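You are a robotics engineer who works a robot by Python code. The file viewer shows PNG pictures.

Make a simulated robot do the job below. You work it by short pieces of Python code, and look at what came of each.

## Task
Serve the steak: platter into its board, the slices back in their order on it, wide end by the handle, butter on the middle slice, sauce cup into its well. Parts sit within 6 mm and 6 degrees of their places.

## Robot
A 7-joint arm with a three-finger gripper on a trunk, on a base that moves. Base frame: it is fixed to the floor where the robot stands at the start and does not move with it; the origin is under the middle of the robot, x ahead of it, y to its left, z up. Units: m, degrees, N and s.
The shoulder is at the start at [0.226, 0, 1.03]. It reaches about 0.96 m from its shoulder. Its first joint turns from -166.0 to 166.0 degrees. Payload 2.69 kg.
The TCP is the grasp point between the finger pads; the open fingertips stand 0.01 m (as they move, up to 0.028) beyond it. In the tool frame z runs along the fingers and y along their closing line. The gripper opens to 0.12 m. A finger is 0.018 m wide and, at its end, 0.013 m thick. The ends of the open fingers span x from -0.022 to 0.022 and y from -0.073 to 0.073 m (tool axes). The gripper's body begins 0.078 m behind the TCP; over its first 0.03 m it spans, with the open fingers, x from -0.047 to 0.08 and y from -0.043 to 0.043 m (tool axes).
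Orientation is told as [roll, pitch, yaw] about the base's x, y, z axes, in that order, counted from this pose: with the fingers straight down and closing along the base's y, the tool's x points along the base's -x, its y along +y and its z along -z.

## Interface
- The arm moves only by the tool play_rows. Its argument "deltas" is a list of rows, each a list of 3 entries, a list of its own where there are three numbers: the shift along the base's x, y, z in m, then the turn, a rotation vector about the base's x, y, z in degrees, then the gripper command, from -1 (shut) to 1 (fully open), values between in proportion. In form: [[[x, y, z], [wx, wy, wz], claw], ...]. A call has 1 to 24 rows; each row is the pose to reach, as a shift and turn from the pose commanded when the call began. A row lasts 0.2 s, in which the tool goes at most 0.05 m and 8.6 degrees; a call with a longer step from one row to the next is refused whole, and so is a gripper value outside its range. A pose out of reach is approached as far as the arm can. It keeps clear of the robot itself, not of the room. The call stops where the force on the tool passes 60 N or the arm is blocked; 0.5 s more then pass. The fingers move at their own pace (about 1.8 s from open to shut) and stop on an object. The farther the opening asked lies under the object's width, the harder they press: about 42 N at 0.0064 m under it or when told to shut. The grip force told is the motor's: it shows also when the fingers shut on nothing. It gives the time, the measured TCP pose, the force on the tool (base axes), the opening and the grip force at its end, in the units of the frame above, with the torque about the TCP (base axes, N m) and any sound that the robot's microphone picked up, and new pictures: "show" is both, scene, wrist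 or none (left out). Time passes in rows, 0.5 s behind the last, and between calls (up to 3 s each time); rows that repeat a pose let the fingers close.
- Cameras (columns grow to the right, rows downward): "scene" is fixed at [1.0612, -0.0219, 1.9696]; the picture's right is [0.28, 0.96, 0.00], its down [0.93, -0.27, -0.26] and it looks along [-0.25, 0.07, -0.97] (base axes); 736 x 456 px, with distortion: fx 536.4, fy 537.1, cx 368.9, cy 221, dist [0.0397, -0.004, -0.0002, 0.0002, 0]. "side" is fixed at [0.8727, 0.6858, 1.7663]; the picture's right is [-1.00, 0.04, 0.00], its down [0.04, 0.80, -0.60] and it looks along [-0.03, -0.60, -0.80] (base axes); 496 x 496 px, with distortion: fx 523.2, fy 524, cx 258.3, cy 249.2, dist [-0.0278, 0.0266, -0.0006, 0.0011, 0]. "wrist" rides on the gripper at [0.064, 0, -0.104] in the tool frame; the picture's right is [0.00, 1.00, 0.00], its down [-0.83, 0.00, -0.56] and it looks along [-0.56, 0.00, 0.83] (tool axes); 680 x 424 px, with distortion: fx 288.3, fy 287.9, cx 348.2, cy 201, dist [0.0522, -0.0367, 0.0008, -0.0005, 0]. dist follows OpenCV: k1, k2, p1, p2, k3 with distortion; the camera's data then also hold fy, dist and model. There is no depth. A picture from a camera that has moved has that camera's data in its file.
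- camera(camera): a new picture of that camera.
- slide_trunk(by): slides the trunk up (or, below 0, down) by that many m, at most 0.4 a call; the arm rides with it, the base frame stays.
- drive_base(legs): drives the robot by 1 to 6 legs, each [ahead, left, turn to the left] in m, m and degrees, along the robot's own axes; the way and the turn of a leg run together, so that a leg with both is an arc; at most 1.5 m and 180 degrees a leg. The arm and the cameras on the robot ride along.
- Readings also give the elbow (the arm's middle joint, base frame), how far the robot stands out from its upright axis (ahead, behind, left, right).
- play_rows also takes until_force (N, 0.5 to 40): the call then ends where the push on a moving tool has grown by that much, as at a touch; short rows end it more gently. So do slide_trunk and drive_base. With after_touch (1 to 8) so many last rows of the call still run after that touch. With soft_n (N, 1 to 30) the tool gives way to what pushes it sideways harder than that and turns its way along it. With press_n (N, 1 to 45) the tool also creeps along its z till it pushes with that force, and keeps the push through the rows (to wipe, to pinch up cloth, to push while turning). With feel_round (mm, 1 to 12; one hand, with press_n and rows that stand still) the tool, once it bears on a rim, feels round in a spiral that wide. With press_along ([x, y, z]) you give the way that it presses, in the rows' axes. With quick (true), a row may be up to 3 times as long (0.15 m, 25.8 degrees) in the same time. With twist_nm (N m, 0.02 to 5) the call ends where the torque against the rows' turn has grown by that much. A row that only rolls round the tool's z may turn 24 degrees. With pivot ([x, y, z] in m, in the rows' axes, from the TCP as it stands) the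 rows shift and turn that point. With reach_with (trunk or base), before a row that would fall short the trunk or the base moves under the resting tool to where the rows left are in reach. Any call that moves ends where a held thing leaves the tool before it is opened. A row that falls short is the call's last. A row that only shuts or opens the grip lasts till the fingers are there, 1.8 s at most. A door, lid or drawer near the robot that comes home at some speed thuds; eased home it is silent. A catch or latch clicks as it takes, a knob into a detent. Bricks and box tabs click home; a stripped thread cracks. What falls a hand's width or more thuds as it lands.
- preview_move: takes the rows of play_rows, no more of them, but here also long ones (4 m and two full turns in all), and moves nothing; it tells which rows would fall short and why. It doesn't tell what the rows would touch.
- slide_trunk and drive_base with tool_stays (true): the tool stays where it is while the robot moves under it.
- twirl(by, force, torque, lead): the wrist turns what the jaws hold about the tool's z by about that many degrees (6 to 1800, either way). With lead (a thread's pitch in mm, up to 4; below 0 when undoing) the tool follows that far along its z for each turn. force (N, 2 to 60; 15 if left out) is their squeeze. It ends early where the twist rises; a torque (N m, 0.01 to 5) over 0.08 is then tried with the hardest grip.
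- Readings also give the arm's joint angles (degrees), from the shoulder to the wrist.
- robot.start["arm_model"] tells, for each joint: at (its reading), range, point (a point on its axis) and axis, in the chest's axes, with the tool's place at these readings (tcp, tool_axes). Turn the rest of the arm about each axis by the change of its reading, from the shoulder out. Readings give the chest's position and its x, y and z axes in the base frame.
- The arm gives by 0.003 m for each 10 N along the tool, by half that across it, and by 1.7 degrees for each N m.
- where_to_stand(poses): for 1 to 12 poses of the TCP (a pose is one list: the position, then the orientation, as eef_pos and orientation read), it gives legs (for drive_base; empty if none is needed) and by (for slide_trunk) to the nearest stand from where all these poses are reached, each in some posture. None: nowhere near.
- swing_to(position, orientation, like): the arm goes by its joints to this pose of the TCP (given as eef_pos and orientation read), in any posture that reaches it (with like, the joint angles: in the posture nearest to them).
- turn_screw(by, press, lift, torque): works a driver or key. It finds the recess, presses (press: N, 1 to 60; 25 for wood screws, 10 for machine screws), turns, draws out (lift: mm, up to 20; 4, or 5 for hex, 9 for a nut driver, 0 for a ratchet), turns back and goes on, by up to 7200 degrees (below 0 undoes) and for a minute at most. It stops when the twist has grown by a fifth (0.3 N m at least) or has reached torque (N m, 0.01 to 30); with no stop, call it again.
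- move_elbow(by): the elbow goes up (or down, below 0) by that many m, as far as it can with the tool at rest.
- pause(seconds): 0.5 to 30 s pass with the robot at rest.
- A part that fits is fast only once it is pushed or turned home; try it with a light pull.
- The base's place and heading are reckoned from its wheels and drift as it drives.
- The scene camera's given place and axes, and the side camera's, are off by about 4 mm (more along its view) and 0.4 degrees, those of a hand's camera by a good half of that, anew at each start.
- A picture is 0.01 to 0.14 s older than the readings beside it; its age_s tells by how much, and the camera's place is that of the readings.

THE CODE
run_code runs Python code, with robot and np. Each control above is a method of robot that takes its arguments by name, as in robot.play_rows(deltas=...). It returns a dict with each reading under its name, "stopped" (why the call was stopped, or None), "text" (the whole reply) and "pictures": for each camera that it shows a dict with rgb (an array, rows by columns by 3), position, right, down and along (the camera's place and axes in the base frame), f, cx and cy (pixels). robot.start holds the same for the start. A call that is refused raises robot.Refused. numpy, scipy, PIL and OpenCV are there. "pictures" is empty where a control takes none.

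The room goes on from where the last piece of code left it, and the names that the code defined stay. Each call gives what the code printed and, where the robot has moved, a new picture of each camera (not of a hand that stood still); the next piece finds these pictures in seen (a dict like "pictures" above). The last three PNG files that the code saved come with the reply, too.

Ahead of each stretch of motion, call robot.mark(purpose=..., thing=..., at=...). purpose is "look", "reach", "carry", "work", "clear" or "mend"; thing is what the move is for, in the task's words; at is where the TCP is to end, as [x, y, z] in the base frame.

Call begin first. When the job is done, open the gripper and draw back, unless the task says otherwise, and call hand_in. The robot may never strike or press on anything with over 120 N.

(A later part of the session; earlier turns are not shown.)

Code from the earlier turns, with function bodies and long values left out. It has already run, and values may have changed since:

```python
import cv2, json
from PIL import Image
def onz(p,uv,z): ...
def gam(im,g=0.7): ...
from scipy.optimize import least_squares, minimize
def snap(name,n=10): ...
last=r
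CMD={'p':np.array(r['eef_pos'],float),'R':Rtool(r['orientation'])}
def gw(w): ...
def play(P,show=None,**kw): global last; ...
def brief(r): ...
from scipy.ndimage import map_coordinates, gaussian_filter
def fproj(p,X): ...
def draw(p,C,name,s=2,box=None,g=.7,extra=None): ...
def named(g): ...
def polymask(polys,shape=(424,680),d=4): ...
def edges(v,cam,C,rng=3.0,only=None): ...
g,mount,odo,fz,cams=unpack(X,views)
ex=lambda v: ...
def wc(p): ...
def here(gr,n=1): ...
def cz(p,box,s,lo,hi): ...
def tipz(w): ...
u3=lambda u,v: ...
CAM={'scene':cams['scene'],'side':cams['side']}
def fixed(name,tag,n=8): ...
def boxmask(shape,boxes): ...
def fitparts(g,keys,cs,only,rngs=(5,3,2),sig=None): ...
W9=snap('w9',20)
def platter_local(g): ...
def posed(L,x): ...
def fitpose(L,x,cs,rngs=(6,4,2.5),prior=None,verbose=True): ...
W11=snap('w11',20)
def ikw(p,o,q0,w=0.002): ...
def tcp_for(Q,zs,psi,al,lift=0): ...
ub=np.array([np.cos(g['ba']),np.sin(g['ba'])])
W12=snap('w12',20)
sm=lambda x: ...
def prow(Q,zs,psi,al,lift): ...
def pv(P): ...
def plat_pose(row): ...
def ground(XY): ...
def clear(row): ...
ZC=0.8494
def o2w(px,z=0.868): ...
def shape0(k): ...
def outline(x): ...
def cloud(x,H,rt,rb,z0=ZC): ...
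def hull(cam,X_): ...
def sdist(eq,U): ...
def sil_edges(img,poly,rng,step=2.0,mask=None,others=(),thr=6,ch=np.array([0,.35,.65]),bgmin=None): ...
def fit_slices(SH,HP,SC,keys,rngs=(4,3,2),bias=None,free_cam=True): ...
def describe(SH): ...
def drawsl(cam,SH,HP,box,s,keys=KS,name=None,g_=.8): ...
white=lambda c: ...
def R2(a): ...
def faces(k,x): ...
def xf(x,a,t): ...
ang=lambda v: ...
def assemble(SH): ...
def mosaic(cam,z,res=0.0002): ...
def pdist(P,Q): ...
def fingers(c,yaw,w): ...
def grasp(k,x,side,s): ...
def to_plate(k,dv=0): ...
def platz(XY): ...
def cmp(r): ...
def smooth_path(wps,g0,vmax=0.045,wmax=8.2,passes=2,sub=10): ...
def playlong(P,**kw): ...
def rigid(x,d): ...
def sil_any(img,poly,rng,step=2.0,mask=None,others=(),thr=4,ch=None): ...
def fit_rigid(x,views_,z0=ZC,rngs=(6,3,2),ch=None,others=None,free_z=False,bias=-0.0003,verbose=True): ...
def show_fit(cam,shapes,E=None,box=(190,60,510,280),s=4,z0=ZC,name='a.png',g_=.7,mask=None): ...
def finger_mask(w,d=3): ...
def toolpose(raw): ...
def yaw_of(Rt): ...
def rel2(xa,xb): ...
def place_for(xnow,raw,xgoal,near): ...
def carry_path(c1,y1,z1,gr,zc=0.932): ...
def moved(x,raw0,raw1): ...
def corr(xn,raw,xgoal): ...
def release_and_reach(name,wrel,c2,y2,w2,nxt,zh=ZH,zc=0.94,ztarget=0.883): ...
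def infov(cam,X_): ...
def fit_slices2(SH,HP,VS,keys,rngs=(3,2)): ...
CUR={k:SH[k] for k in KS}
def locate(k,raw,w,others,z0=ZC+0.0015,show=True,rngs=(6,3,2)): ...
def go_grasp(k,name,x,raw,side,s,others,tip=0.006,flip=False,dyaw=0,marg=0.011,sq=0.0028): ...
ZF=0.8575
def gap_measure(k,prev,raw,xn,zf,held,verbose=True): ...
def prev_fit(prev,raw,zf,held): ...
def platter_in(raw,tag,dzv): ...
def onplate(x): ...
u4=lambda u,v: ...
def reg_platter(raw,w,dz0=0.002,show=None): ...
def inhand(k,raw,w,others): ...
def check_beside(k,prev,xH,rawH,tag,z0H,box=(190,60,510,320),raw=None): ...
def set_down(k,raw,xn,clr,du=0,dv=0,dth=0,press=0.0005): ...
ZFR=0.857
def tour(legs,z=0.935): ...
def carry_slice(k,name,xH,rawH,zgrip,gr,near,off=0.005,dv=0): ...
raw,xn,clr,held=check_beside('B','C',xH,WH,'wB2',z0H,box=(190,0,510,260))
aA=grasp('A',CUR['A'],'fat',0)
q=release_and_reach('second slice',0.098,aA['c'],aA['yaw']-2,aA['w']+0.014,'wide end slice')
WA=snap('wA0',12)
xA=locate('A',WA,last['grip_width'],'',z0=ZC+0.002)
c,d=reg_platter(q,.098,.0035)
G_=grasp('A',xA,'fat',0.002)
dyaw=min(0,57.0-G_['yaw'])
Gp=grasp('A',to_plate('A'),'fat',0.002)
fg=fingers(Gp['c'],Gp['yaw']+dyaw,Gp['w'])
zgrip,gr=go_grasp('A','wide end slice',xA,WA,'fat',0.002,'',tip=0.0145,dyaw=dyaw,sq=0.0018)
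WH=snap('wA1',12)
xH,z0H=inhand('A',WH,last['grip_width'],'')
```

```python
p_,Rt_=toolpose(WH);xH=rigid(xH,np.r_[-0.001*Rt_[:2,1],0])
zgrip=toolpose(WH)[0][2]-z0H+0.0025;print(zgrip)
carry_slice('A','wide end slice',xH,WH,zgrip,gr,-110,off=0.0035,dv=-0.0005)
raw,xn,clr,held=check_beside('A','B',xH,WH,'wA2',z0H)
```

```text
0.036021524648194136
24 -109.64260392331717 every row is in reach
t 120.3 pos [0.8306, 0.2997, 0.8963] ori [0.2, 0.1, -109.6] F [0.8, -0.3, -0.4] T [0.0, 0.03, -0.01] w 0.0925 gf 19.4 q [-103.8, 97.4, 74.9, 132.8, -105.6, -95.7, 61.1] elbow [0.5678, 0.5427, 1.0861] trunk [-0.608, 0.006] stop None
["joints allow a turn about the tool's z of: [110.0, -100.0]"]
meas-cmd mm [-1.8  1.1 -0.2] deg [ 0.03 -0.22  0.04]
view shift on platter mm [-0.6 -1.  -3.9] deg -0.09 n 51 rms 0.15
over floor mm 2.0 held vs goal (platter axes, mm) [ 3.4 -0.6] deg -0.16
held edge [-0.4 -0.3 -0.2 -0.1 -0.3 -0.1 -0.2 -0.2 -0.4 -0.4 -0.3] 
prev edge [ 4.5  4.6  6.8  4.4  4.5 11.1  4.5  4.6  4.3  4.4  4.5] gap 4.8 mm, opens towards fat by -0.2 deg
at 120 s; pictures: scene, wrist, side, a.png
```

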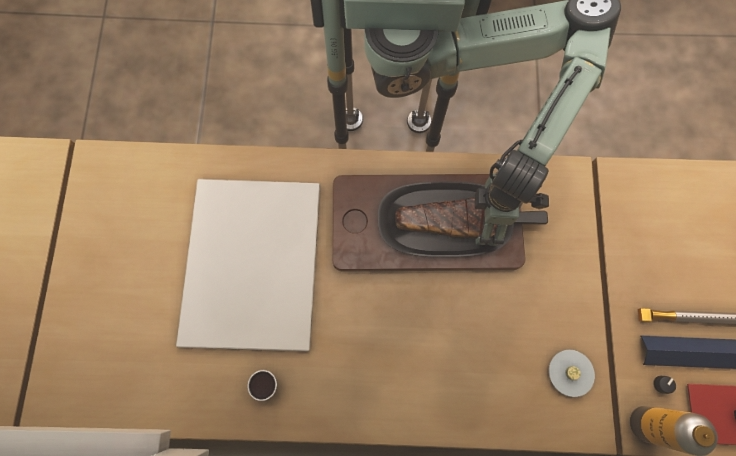

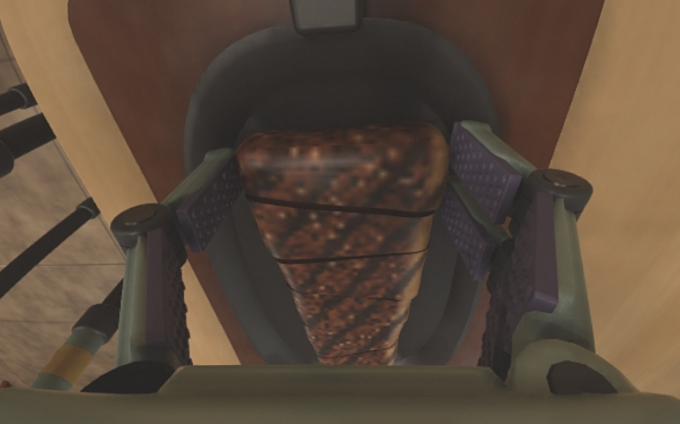

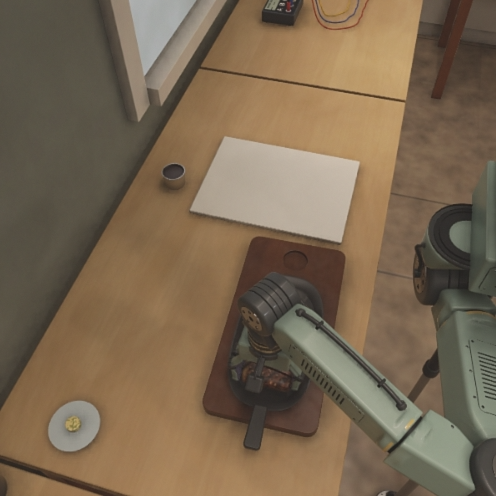

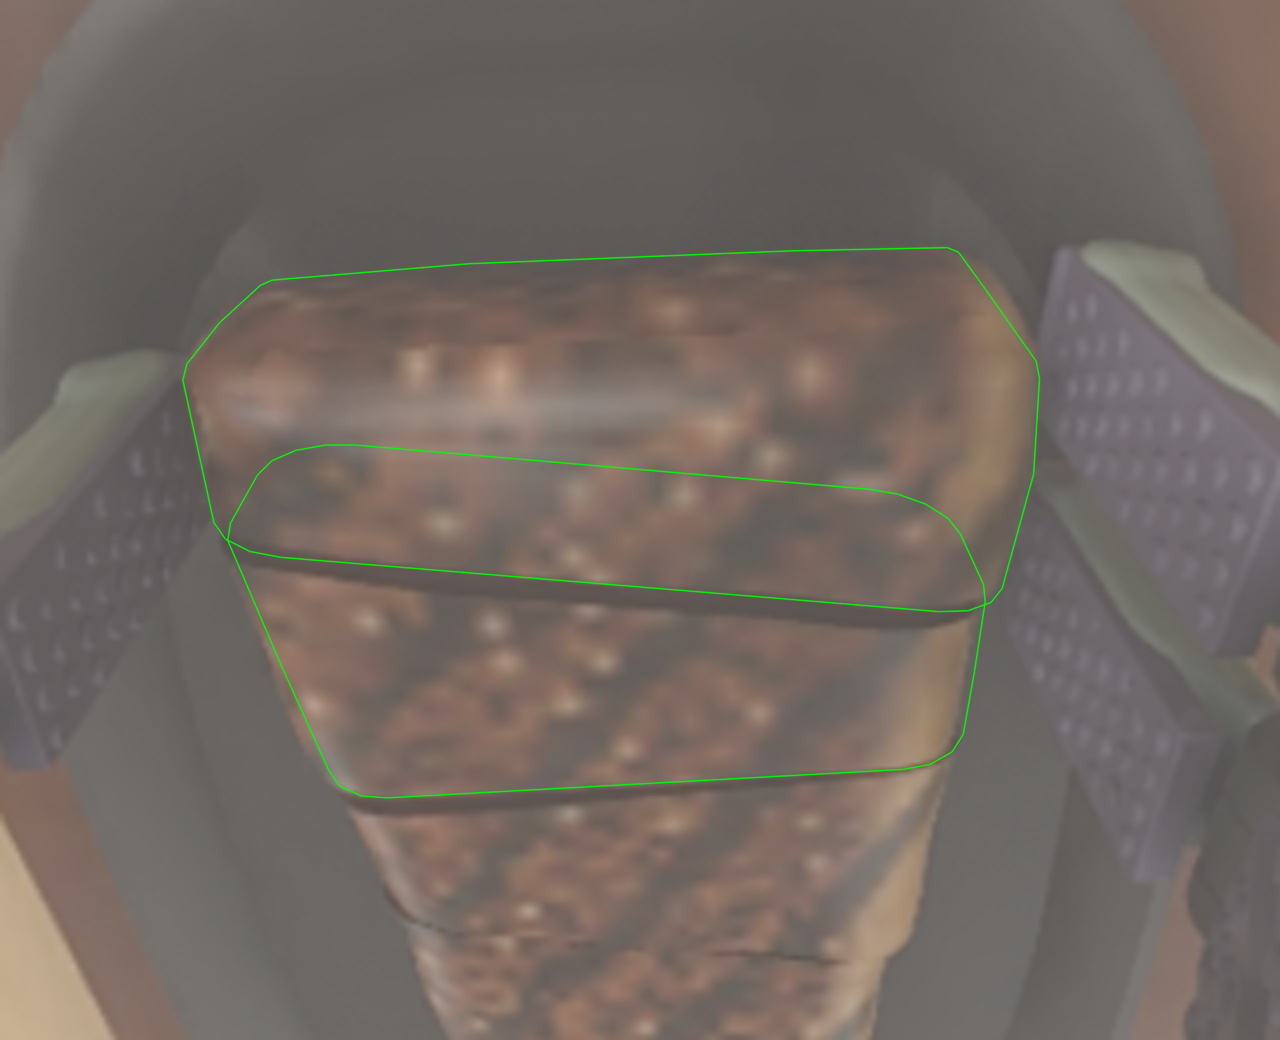

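```python
q=set_down('A',raw,xn,clr,du=-0.0027,dv=-0.0002,dth=0.0)
Image.fromarray(draw(wc(q),{},None,4,(190,60,510,370),g=.55)).save('b.png')
def cyl(x,y,r,z0,z1,r0=None):
    t=np.linspace(0,2*np.pi,48,endpoint=False);r0=r if r0 is None else r0
    return np.r_[np.c_[x+r0*np.cos(t),y+r0*np.sin(t),np.full(48,z0)],np.c_[x+r*np.cos(t),y+r*np.sin(t),np.full(48,z1)]]
def fit_cloud(fn,x,vws,sig,ch,rngs=(5,3,2),thr=3,camsig=0.0012):
    x=np.array(x,float);x0=x.copy();n=len(x);cd=np.zeros((len(vws),3))
    cm=lambda c,d:{**c,'position':c['position']+d}
    for rng in rngs:
        E=[sil_edges(gaussian_filter(c['f32'],(.5,.5,0)),hull(cm(c,d),fn(x))[0],rng if c['f']<400 else min(rng,2.5),2 if c['f']<400 else 1,m,(),thr,np.array(ch)) for (c,m),d in zip(vws,cd)]
        def f(p):
            cl=fn(p[:n]);return np.concatenate([sdist(hull(cm(c,d),cl)[1],U)/.6 for (c,m),d,U in zip(vws,p[n:].reshape(-1,3),E) if len(U)]+[(p[:n]-x0)/sig,p[n:]/camsig])
        s=least_squares(f,np.r_[x,cd.ravel()],x_scale=.001,loss='soft_l1');x=s.x[:n];cd=s.x[n:].reshape(-1,3)
    print(np.round(x,4),[len(U) for U in E],np.round(cd*1e3,1).tolist());return x,E,[cm(c,d) for (c,m),d in zip(vws,cd)]
sN=fixed('scene','sN');dN=fixed('side','dN')
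vws=[(sN,None),(dN,None),(wc(W9),finger_mask(.076)),(wc(W12),finger_mask(.076)),(wc(W11),finger_mask(.076))]
BUT,E,cs=fit_cloud(lambda p:cyl(*p),[1.1745,0.3655,0.0135,0.8497,0.86],vws,np.array([.005,.005,.003,.002,.005]),[-.5,-.5,1])
ims=[]
for c,U in zip(cs[:3],E):
    u=fproj(c,np.array([[BUT[0],BUT[1],0.855]]))[0].astype(int);h=25 if c['f']>400 else 50
    ims.append(show_fit(c,[cyl(*BUT)],U,box=(u[0]-h,u[1]-h,u[0]+h,u[1]+h),s=250//h,name=None))
Image.fromarray(np.hstack(ims)).save('a.png')
```

```text
correction mm [-2.  -5.8] deg 0.16
t 121.2 pos [0.8301, 0.2933, 0.8956] ori [0.2, 0.1, -109.6] F [0.9, 0.6, -0.7] T [0.04, -0.06, 0.02] w 0.0925 gf 19.3 q [-103.4, 97.2, 75.9, 133.8, -104.8, -94.9, 60.0] elbow [0.5737, 0.5472, 1.091] trunk [-0.608, 0.006] stop None
["joints allow a turn about the tool's z of: [110.0, -100.0]"]
[1.1718 0.3623 0.0122 0.8557 0.8659] [44, 50, 70, 68, 55] [[-1.6, -2.5, -0.2], [-2.1, -3.7, 0.4], [1.8, 1.6, -0.4], [1.0, 1.5, -0.7], [0.4, 0.5, -0.1]]
at 121 s; pictures: scene, wrist, side, b.png, a.png
```

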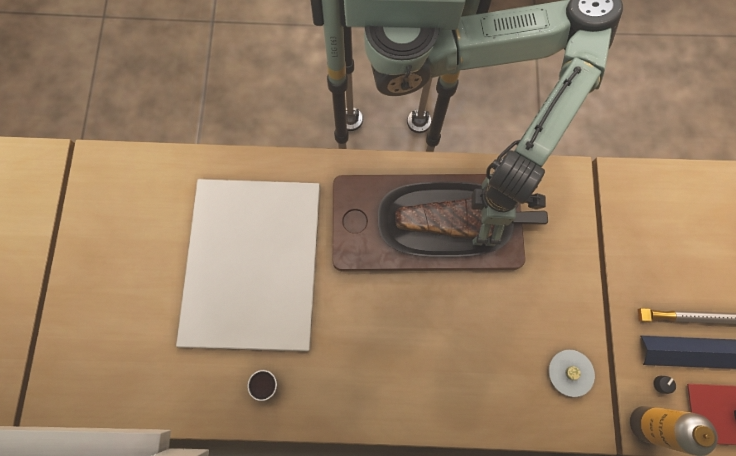

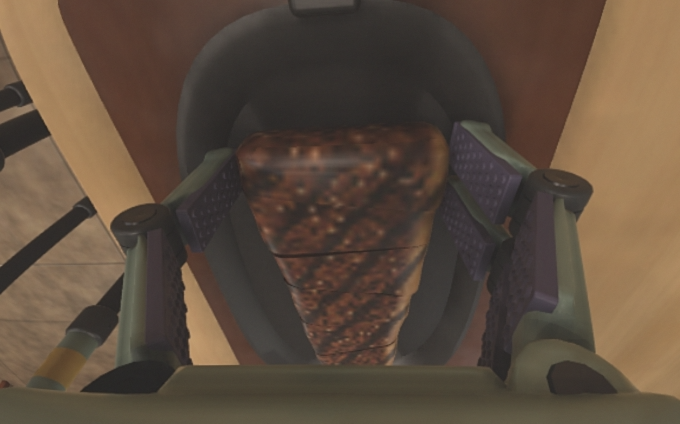

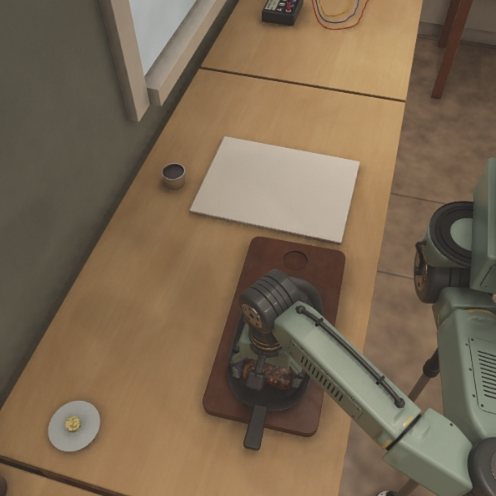

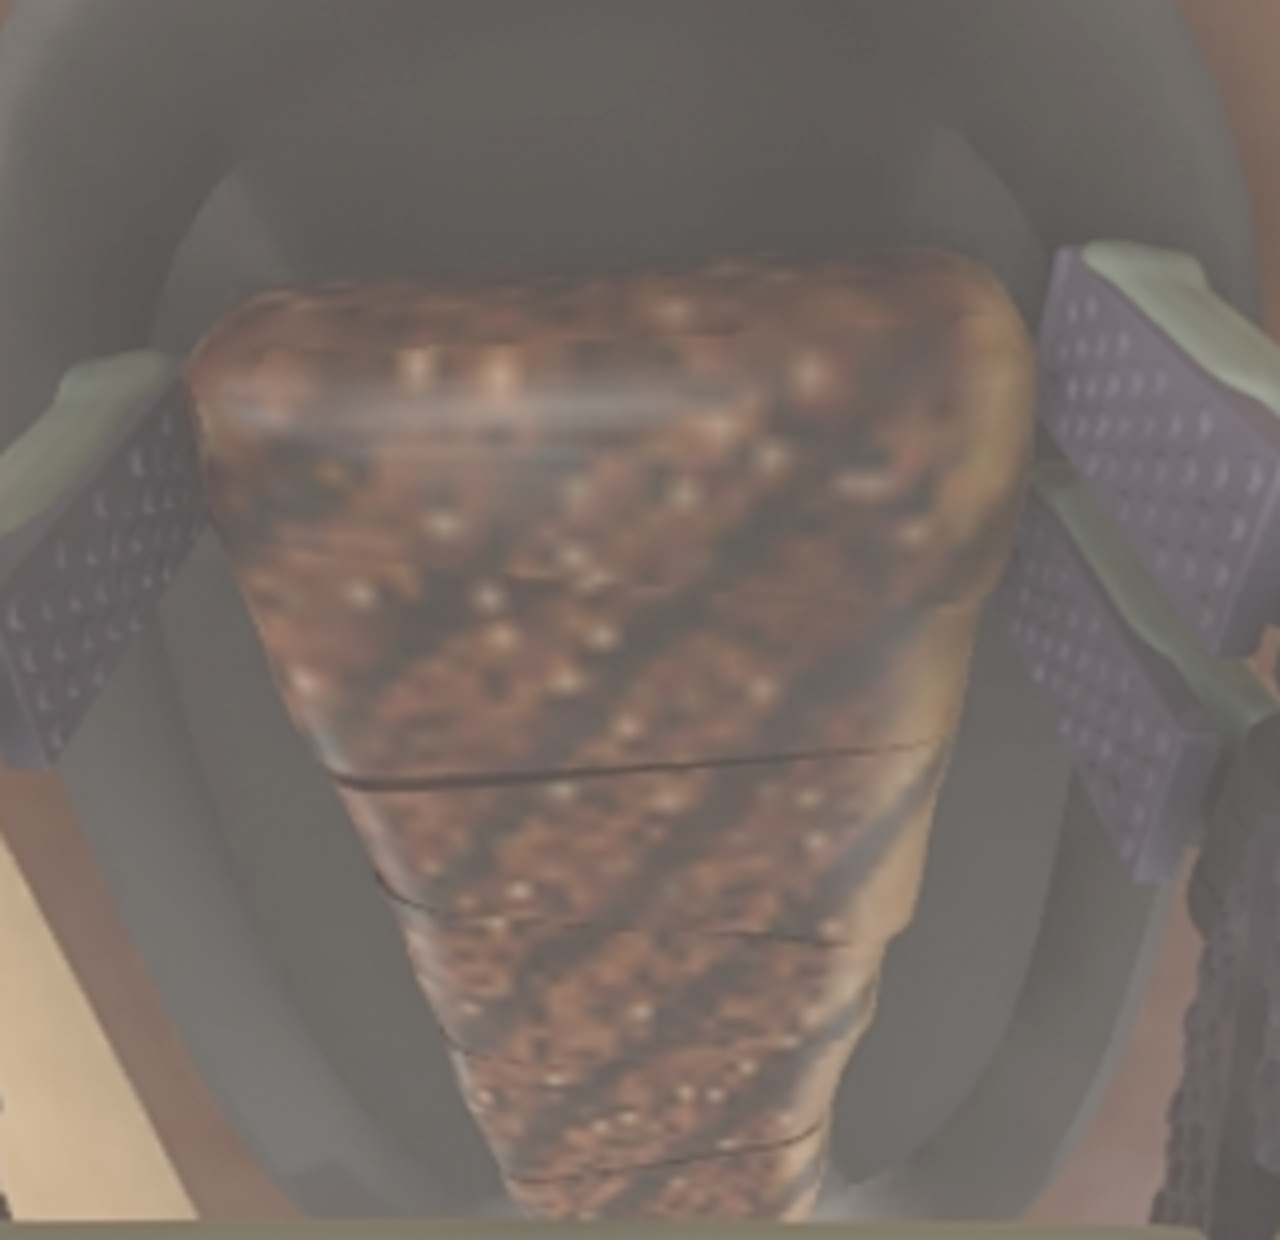

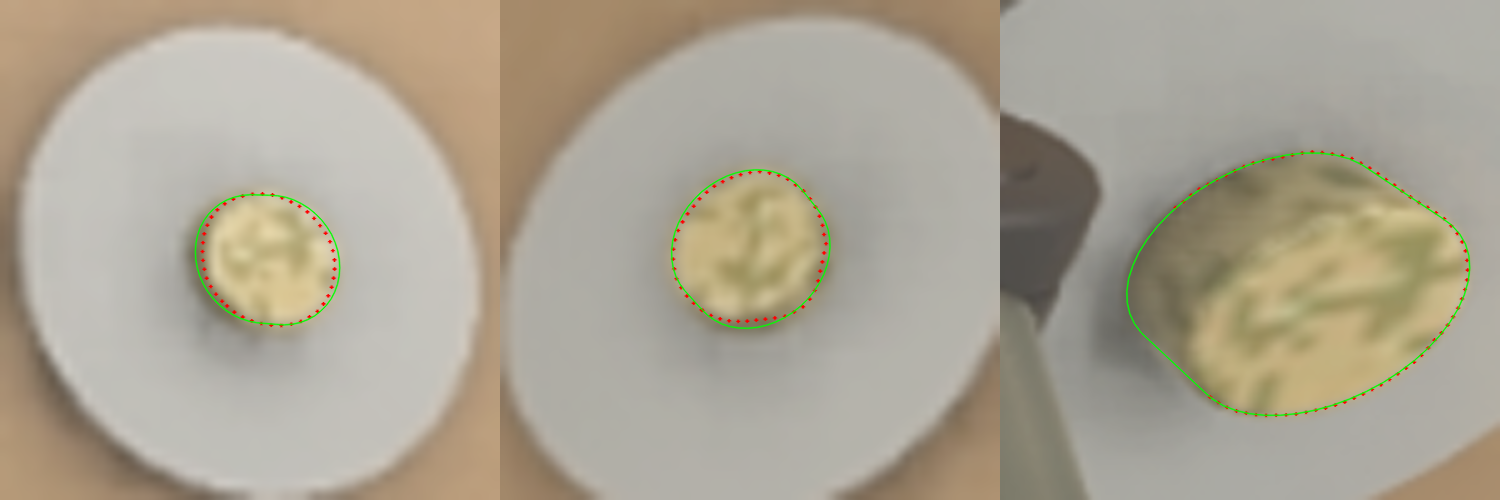

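```python
X_=onz(CAM['scene'],(648,421),0.84);print('can',X_,np.linalg.norm(X_[:2]-BUT[:2]))
bp=np.array([1.1735,0.364])
print(pv([[*CMD['p'][:2],0.935,0,0,-110,0],[*bp,0.92,0,0,-95,0],[*bp,0.878,0,0,-95,0]]))
q=release_and_reach('wide end slice',0.101,bp,-95,0.045,'butter',zh=0.908,zc=0.932,ztarget=0.88)
WU=snap('wU0',16)
c,d=reg_platter(q,.101,.0035);show_fit(c,[to_plate(j) for j in 'GFEDCBA'],z0=ZFR,name='c.png',g_=.55,box=(190,50,510,370))
show_fit(wc(WU),[cyl(*BUT),cyl(g['sx'],g['sy'],g['sr'],0.85,0.8501)]);
```

```text
can [1.2994 0.4777 0.84  ] 0.17208192281073798
every row is in reach
10 every row is in reach
t 125.2 pos [1.1716, 0.3646, 0.9069] ori [-0.2, 0.0, -95.1] F [-0.7, -0.4, 0.3] T [0.01, 0.04, -0.01] w 0.045 gf 0.0 q [-54.9, 99.1, 88.4, 44.4, -95.2, -97.8, 87.3] elbow [0.8138, 0.38, 1.0915] trunk [-0.613, 0.0] stop None
["joints allow a turn about the tool's z of: [80.0, -260.0]"]
meas-cmd mm [-1.9  0.6 -1.1] deg [ 0.02  0.2  -0.1 ]
view shift on platter mm [-0.3  0.1 -3.6] deg -0.04 n 106 rms 0.35
at 125 s; pictures: scene, wrist, side, c.png, a.png
```

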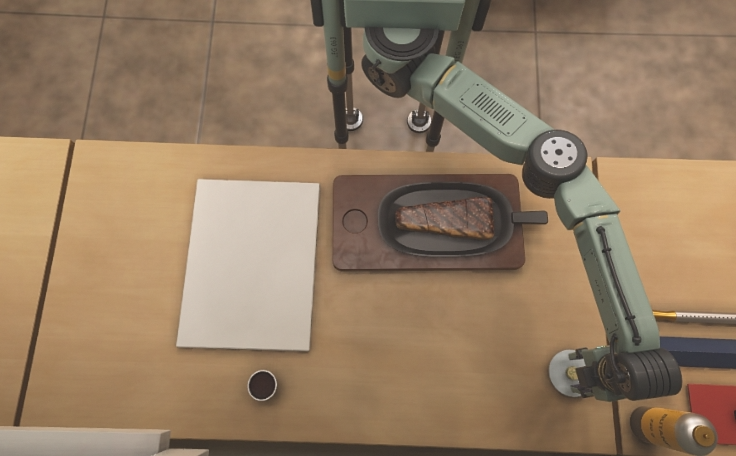

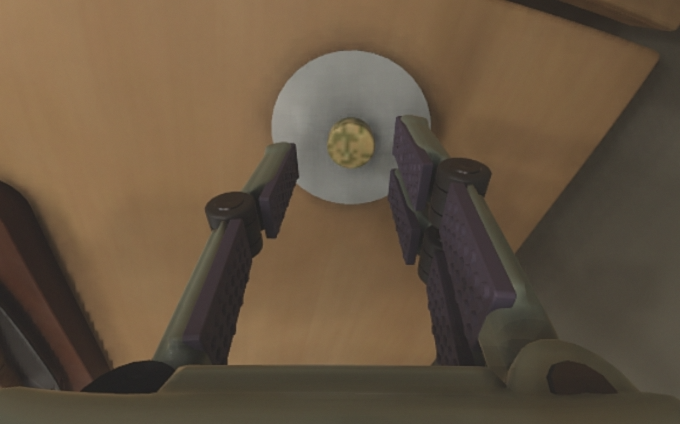

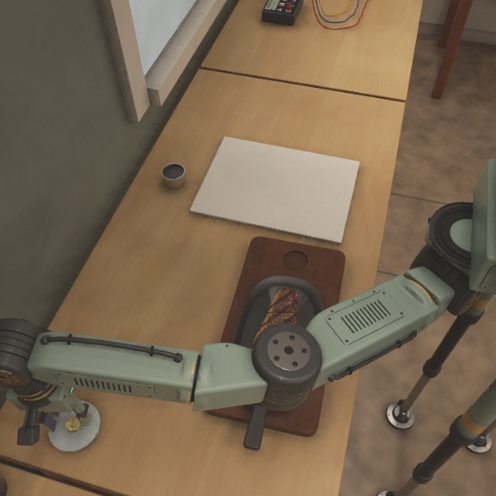

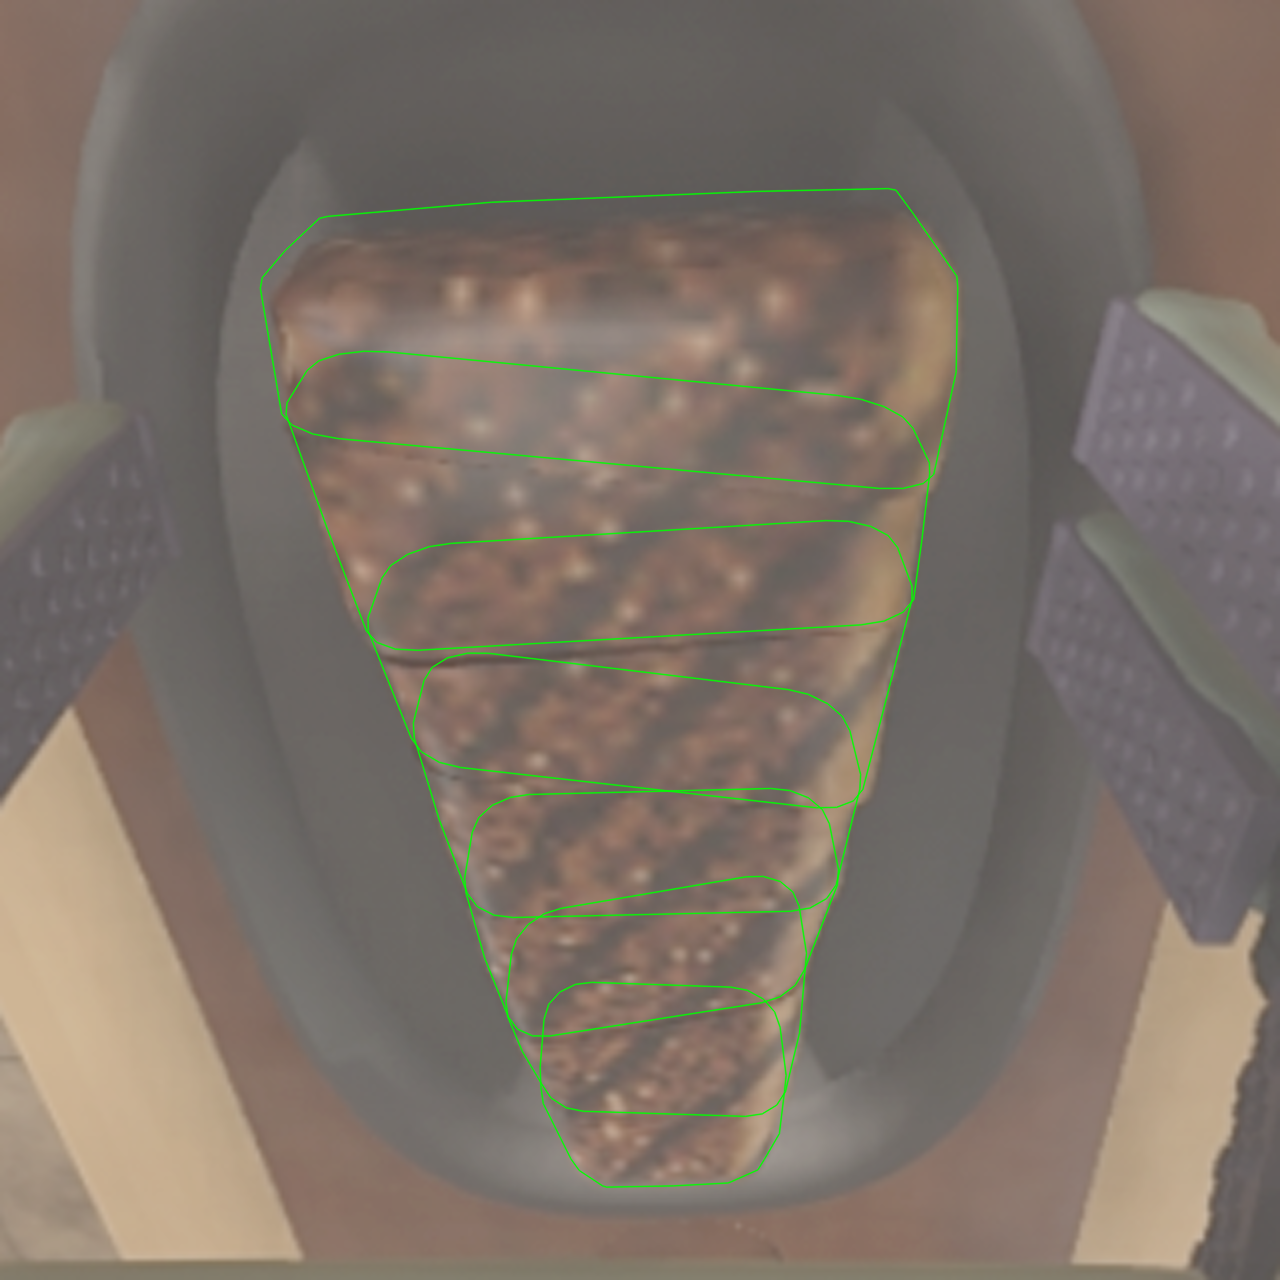

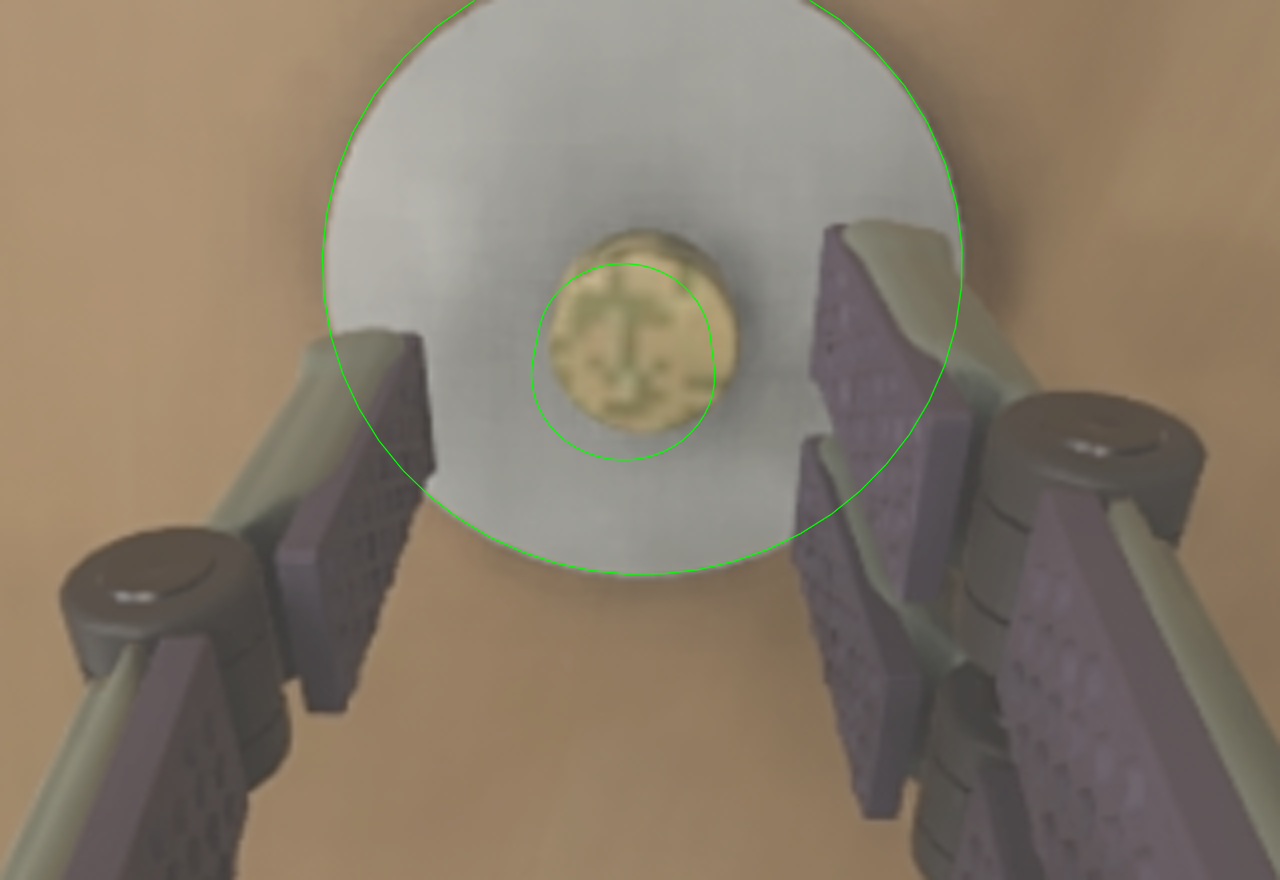

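```python
vws=[(wc(WU),finger_mask(.045)),(sN,None),(dN,None),(wc(W9),finger_mask(.076)),(wc(W12),finger_mask(.076))]
BUT,E,cs=fit_cloud(lambda p:cyl(*p),[1.1745,0.3652,0.0131,0.8505,0.8615],vws,np.array([.005,.005,.003,.003,.005]),[-.5,-.5,1],rngs=(5,4,2))
show_fit(cs[0],[cyl(*BUT)],E[0],box=(290,90,410,200),s=8)
bU,_,cu=fit_cloud(lambda p:cyl(p[0],p[1],p[2],BUT[3],BUT[4]),BUT[:3],vws[:1],np.array([.005,.005,.003]),[-.5,-.5,1],camsig=1e-5)
sa,_,_=fit_cloud(lambda p:cyl(p[0],p[1],0.045,p[2]-.0001,p[2]),[g['sx'],g['sy'],0.85],vws[:1],np.array([.005,.005,.005]),[1,0,-1],camsig=1e-5)
print(toolpose(WU)[0],CMD['p'])
```

```text
[1.1732 0.3646 0.0122 0.8551 0.8653] [70, 44, 50, 70, 68] [[-1.6, -1.4, 0.0], [-0.4, -0.5, 0.1], [-1.0, -1.2, 0.4], [2.7, 3.6, -0.4], [2.0, 3.5, -0.8]]
[1.1747 0.3661 0.0122] [70] [[-0.0, -0.0, 0.0]]
[1.1748 0.3646 0.8504] [169] [[-0.0, 0.0, -0.0]]
[1.1718 0.3648 0.9072] [1.1735 0.364  0.908 ]
at 125 s; pictures: a.png
```

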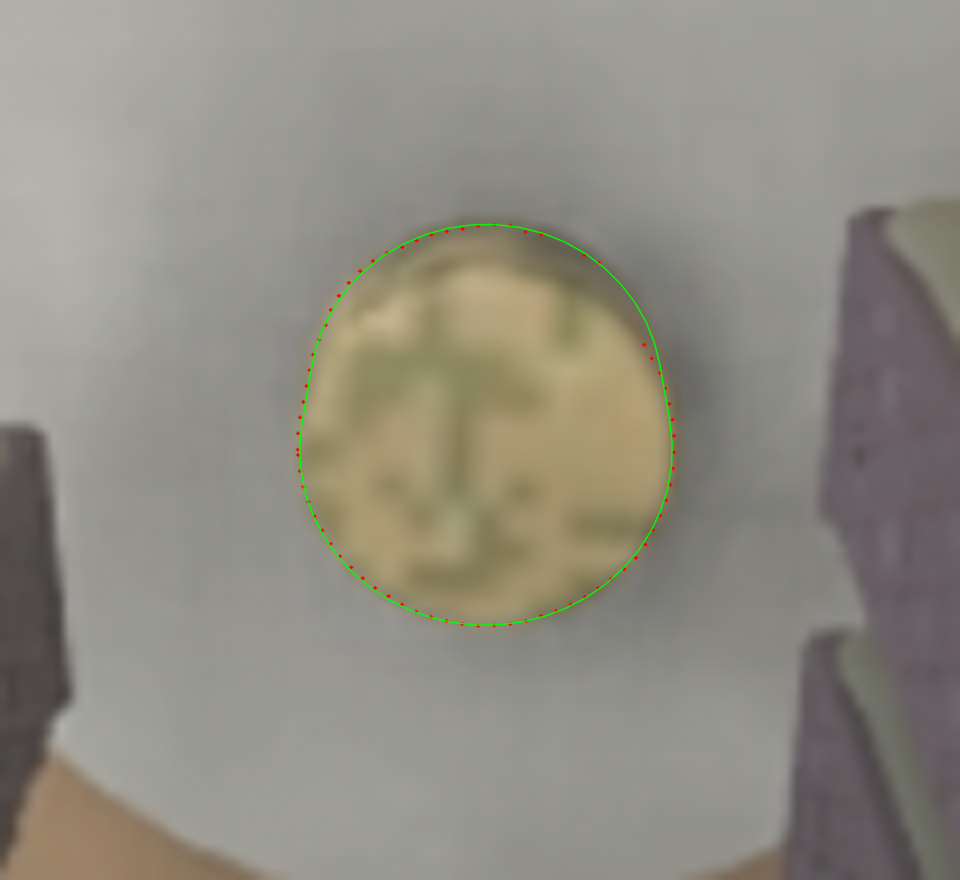

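```python
WU2=snap('WU2',10)
c=wc(WU2)
print(toolpose(WU2)[0])
Image.fromarray(cv2.resize(gam(WU2['rgb'],.8),None,fx=2,fy=2,interpolation=cv2.INTER_CUBIC)).save('a.png')
show_fit(c,[cyl(1.1747,0.3655,0.0124,0.851,0.862),cyl(1.1745,0.3652,0.045,0.8503,0.8504)],None,(220,80,480,300),5,name='b.png',g_=1.0)
```

```text
[1.1718 0.3648 0.9072]
at 125 s; pictures: a.png, b.png
```

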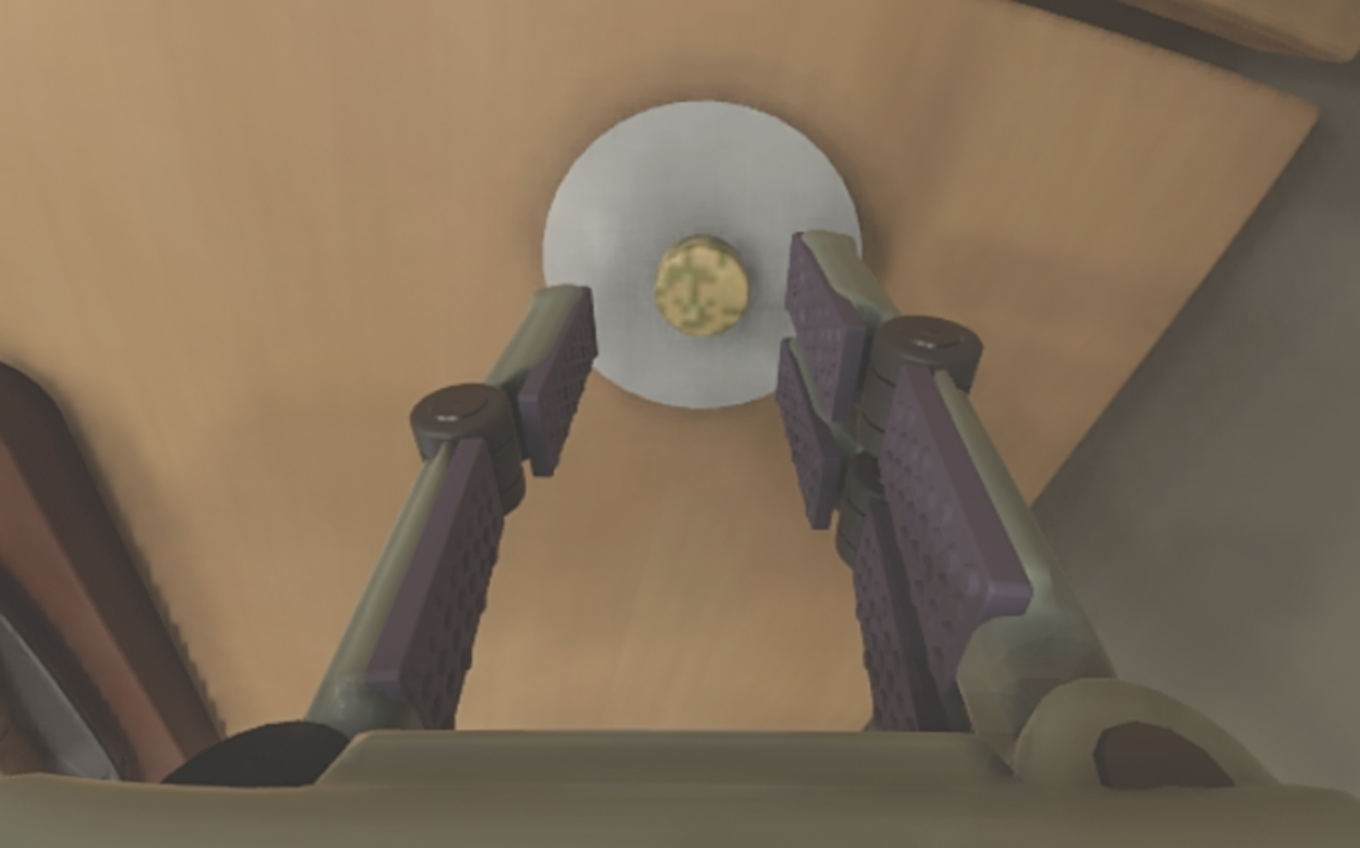

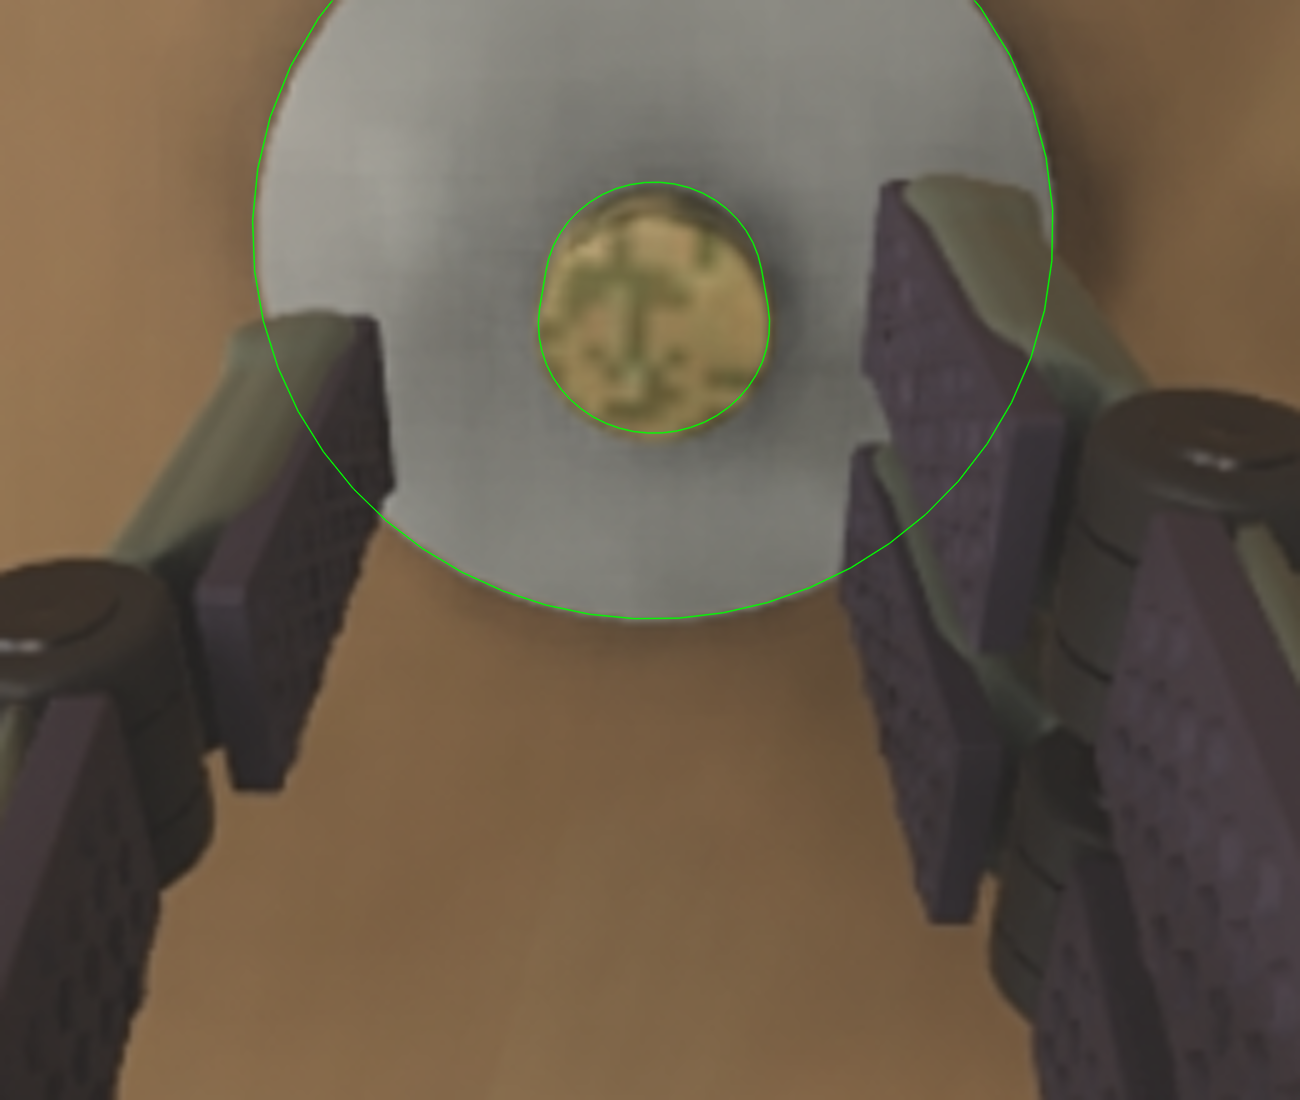

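```python
c=wc(WU2)
im=cv2.resize(gam(WU2['rgb'],1.0)[105:180,315:390],None,fx=14,fy=14,interpolation=cv2.INTER_CUBIC)
Image.fromarray(im).save('a.png')
for z0,z1 in[(0.8505,0.8585),(0.8505,0.8605),(0.8525,0.8605),(0.8525,0.8625)]:
    x,E,cs=fit_cloud(lambda x:cyl(x[0],x[1],x[2],z0,z1),[1.1747,0.3655,0.0124],[(c,finger_mask(0.045))],np.array([.003,.003,.002]),[.5,.5,-1],camsig=1e-5)
    print(z0,z1,np.sqrt(np.mean(sdist(hull(c,cyl(*x,z0,z1))[1],E[0])**2)))
im=show_fit(c,[cyl(*x,z0,z1),cyl(*x,z1-.0001,z1)],E[0],(315,105,390,180),14,name='b.png',g_=1.0)
print(tipz(0.024),tipz(0.045),tipz(0.036),ZF,ZC)
```

```text
[1.1747 0.3655 0.0124] [0] [[0.0, 0.0, 0.0]]
numpy/_core/fromnumeric.py:3860: RuntimeWarning: Mean of empty slice.
  return _methods._mean(a, axis=axis, dtype=dtype,
numpy/_core/_methods.py:144: RuntimeWarning: invalid value encountered in scalar divide
  ret = ret.dtype.type(ret / rcount)
0.8505 0.8585 nan
[1.1747 0.3655 0.0124] [0] [[0.0, 0.0, 0.0]]
0.8505 0.8605 nan
[1.1747 0.3655 0.0124] [0] [[0.0, 0.0, 0.0]]
0.8525 0.8605 nan
[1.1747 0.3655 0.0124] [0] [[0.0, 0.0, 0.0]]
0.8525 0.8625 nan
0.027639562145200237 0.027852352633818068 0.027998596473948378 0.8575 0.8494
at 125 s; pictures: a.png, b.png
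```

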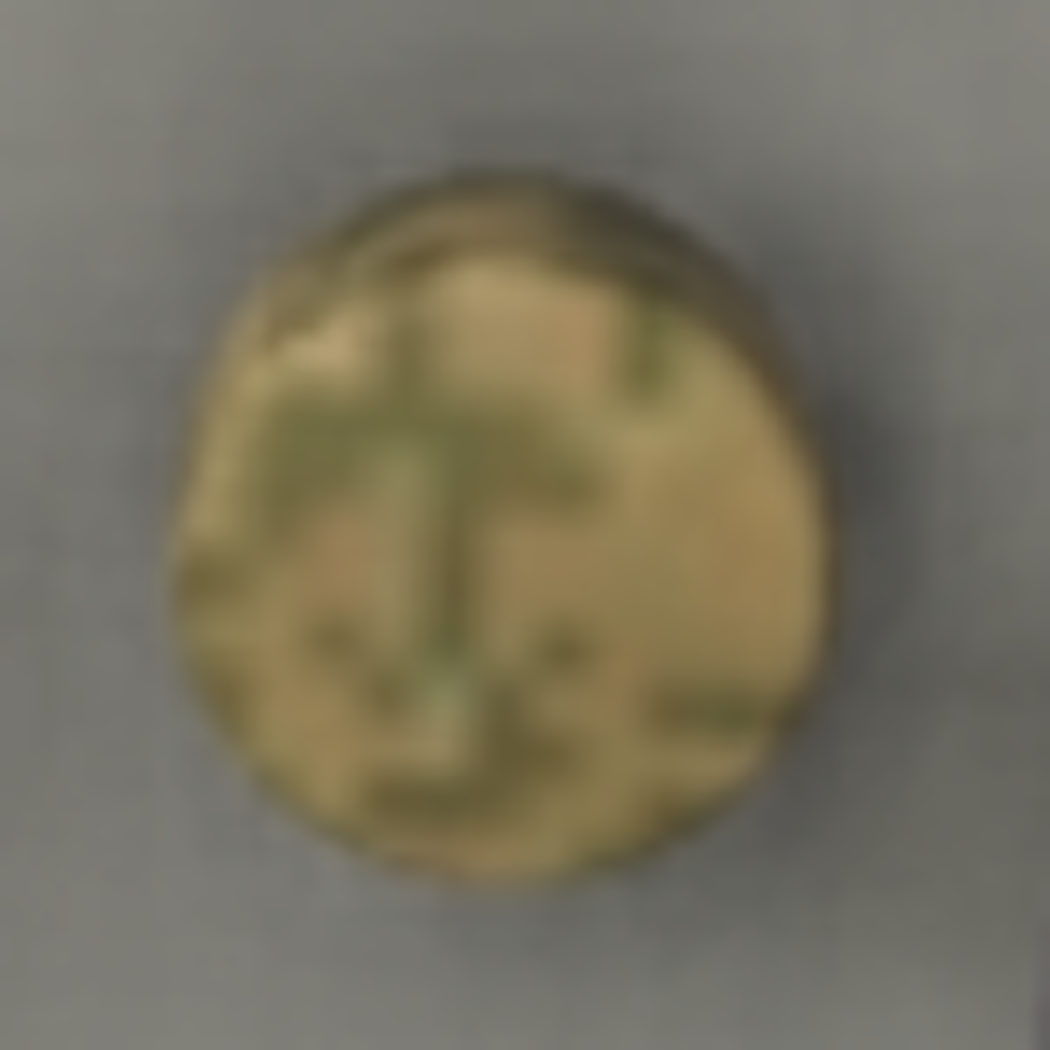

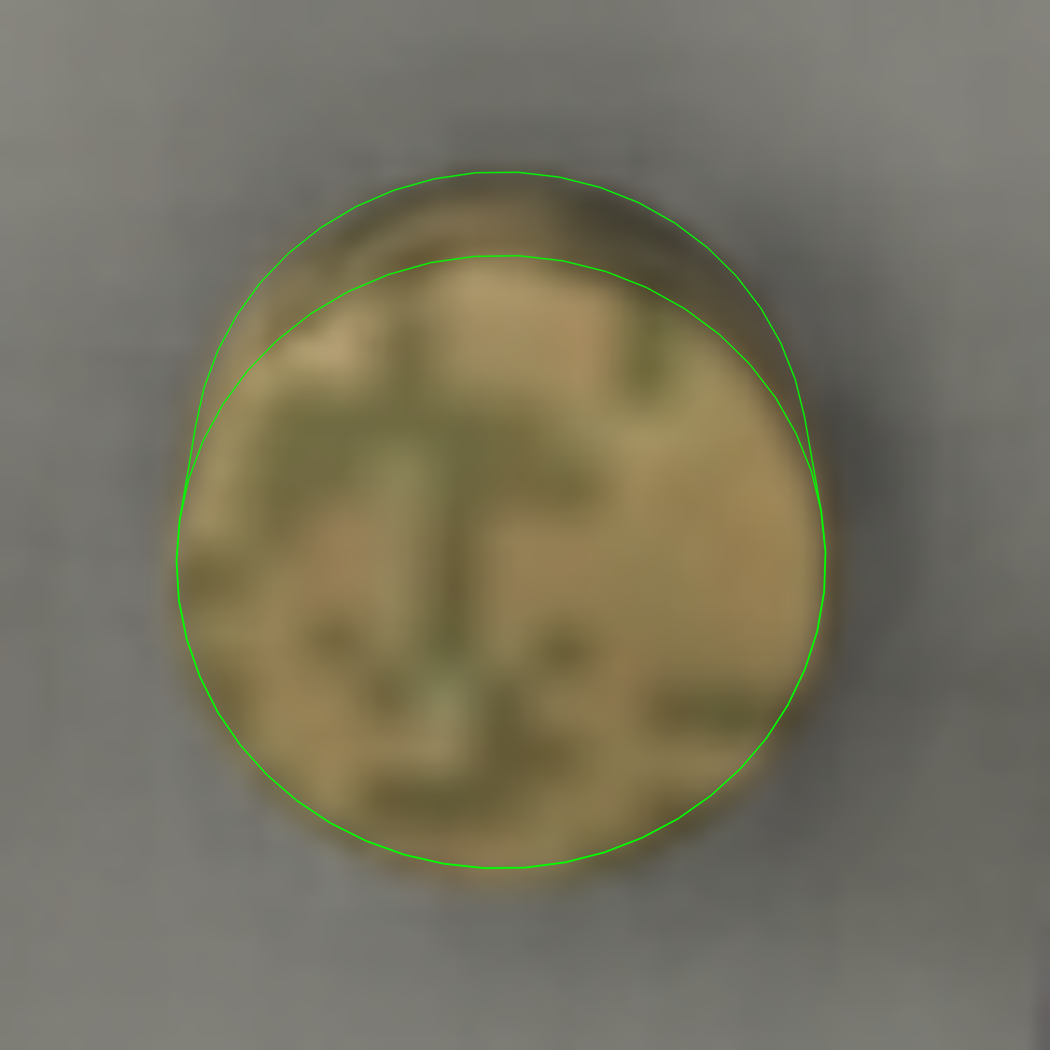

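```python
bx,by=1.1735+0.0028,0.364+0.0007
robot.mark(purpose='reach',thing='butter',at=[bx,by,0.8818])
P=np.array([[bx-.0008,by,0.901,0,0,-95,gw(0.042)],[bx,by,0.893,0,0,-95,gw(0.038)],[bx,by,0.887,0,0,-95,gw(0.036)],[bx,by,0.8835,0,0,-95,gw(0.036)],[bx,by,0.8818,0,0,-95,gw(0.036)]])
r=play(P,until_force=3);brief(r);cmp(r)
WU3=snap('WU3',10);c=wc(WU3);print(toolpose(WU3)[0])
show_fit(c,[cyl(1.1747,0.3655,0.0126,0.8525,0.8625),cyl(1.1747,0.3655,0.0126,0.8624,0.8625),cyl(1.1745,0.3652,0.045,0.8503,0.8504)],None,(230,70,470,280),5,name='b.png',g_=1.0);
```

```text
t 127.4 pos [1.1751, 0.3663, 0.8811] ori [-0.2, 0.0, -95.1] F [0.8, -0.5, -0.3] T [0.01, -0.01, 0.02] w 0.0509 gf 1.5 q [-55.0, 96.9, 88.5, 45.0, -93.7, -96.1, 87.1] elbow [0.8158, 0.3794, 1.077] trunk [-0.613, 0.0] stop None
["joints allow a turn about the tool's z of: [80.0, -260.0]"]
meas-cmd mm [-1.2  1.6 -0.7] deg [ 0.02  0.2  -0.1 ]
[1.1754 0.3665 0.8809]
at 128 s; pictures: scene, wrist, side, b.png
```

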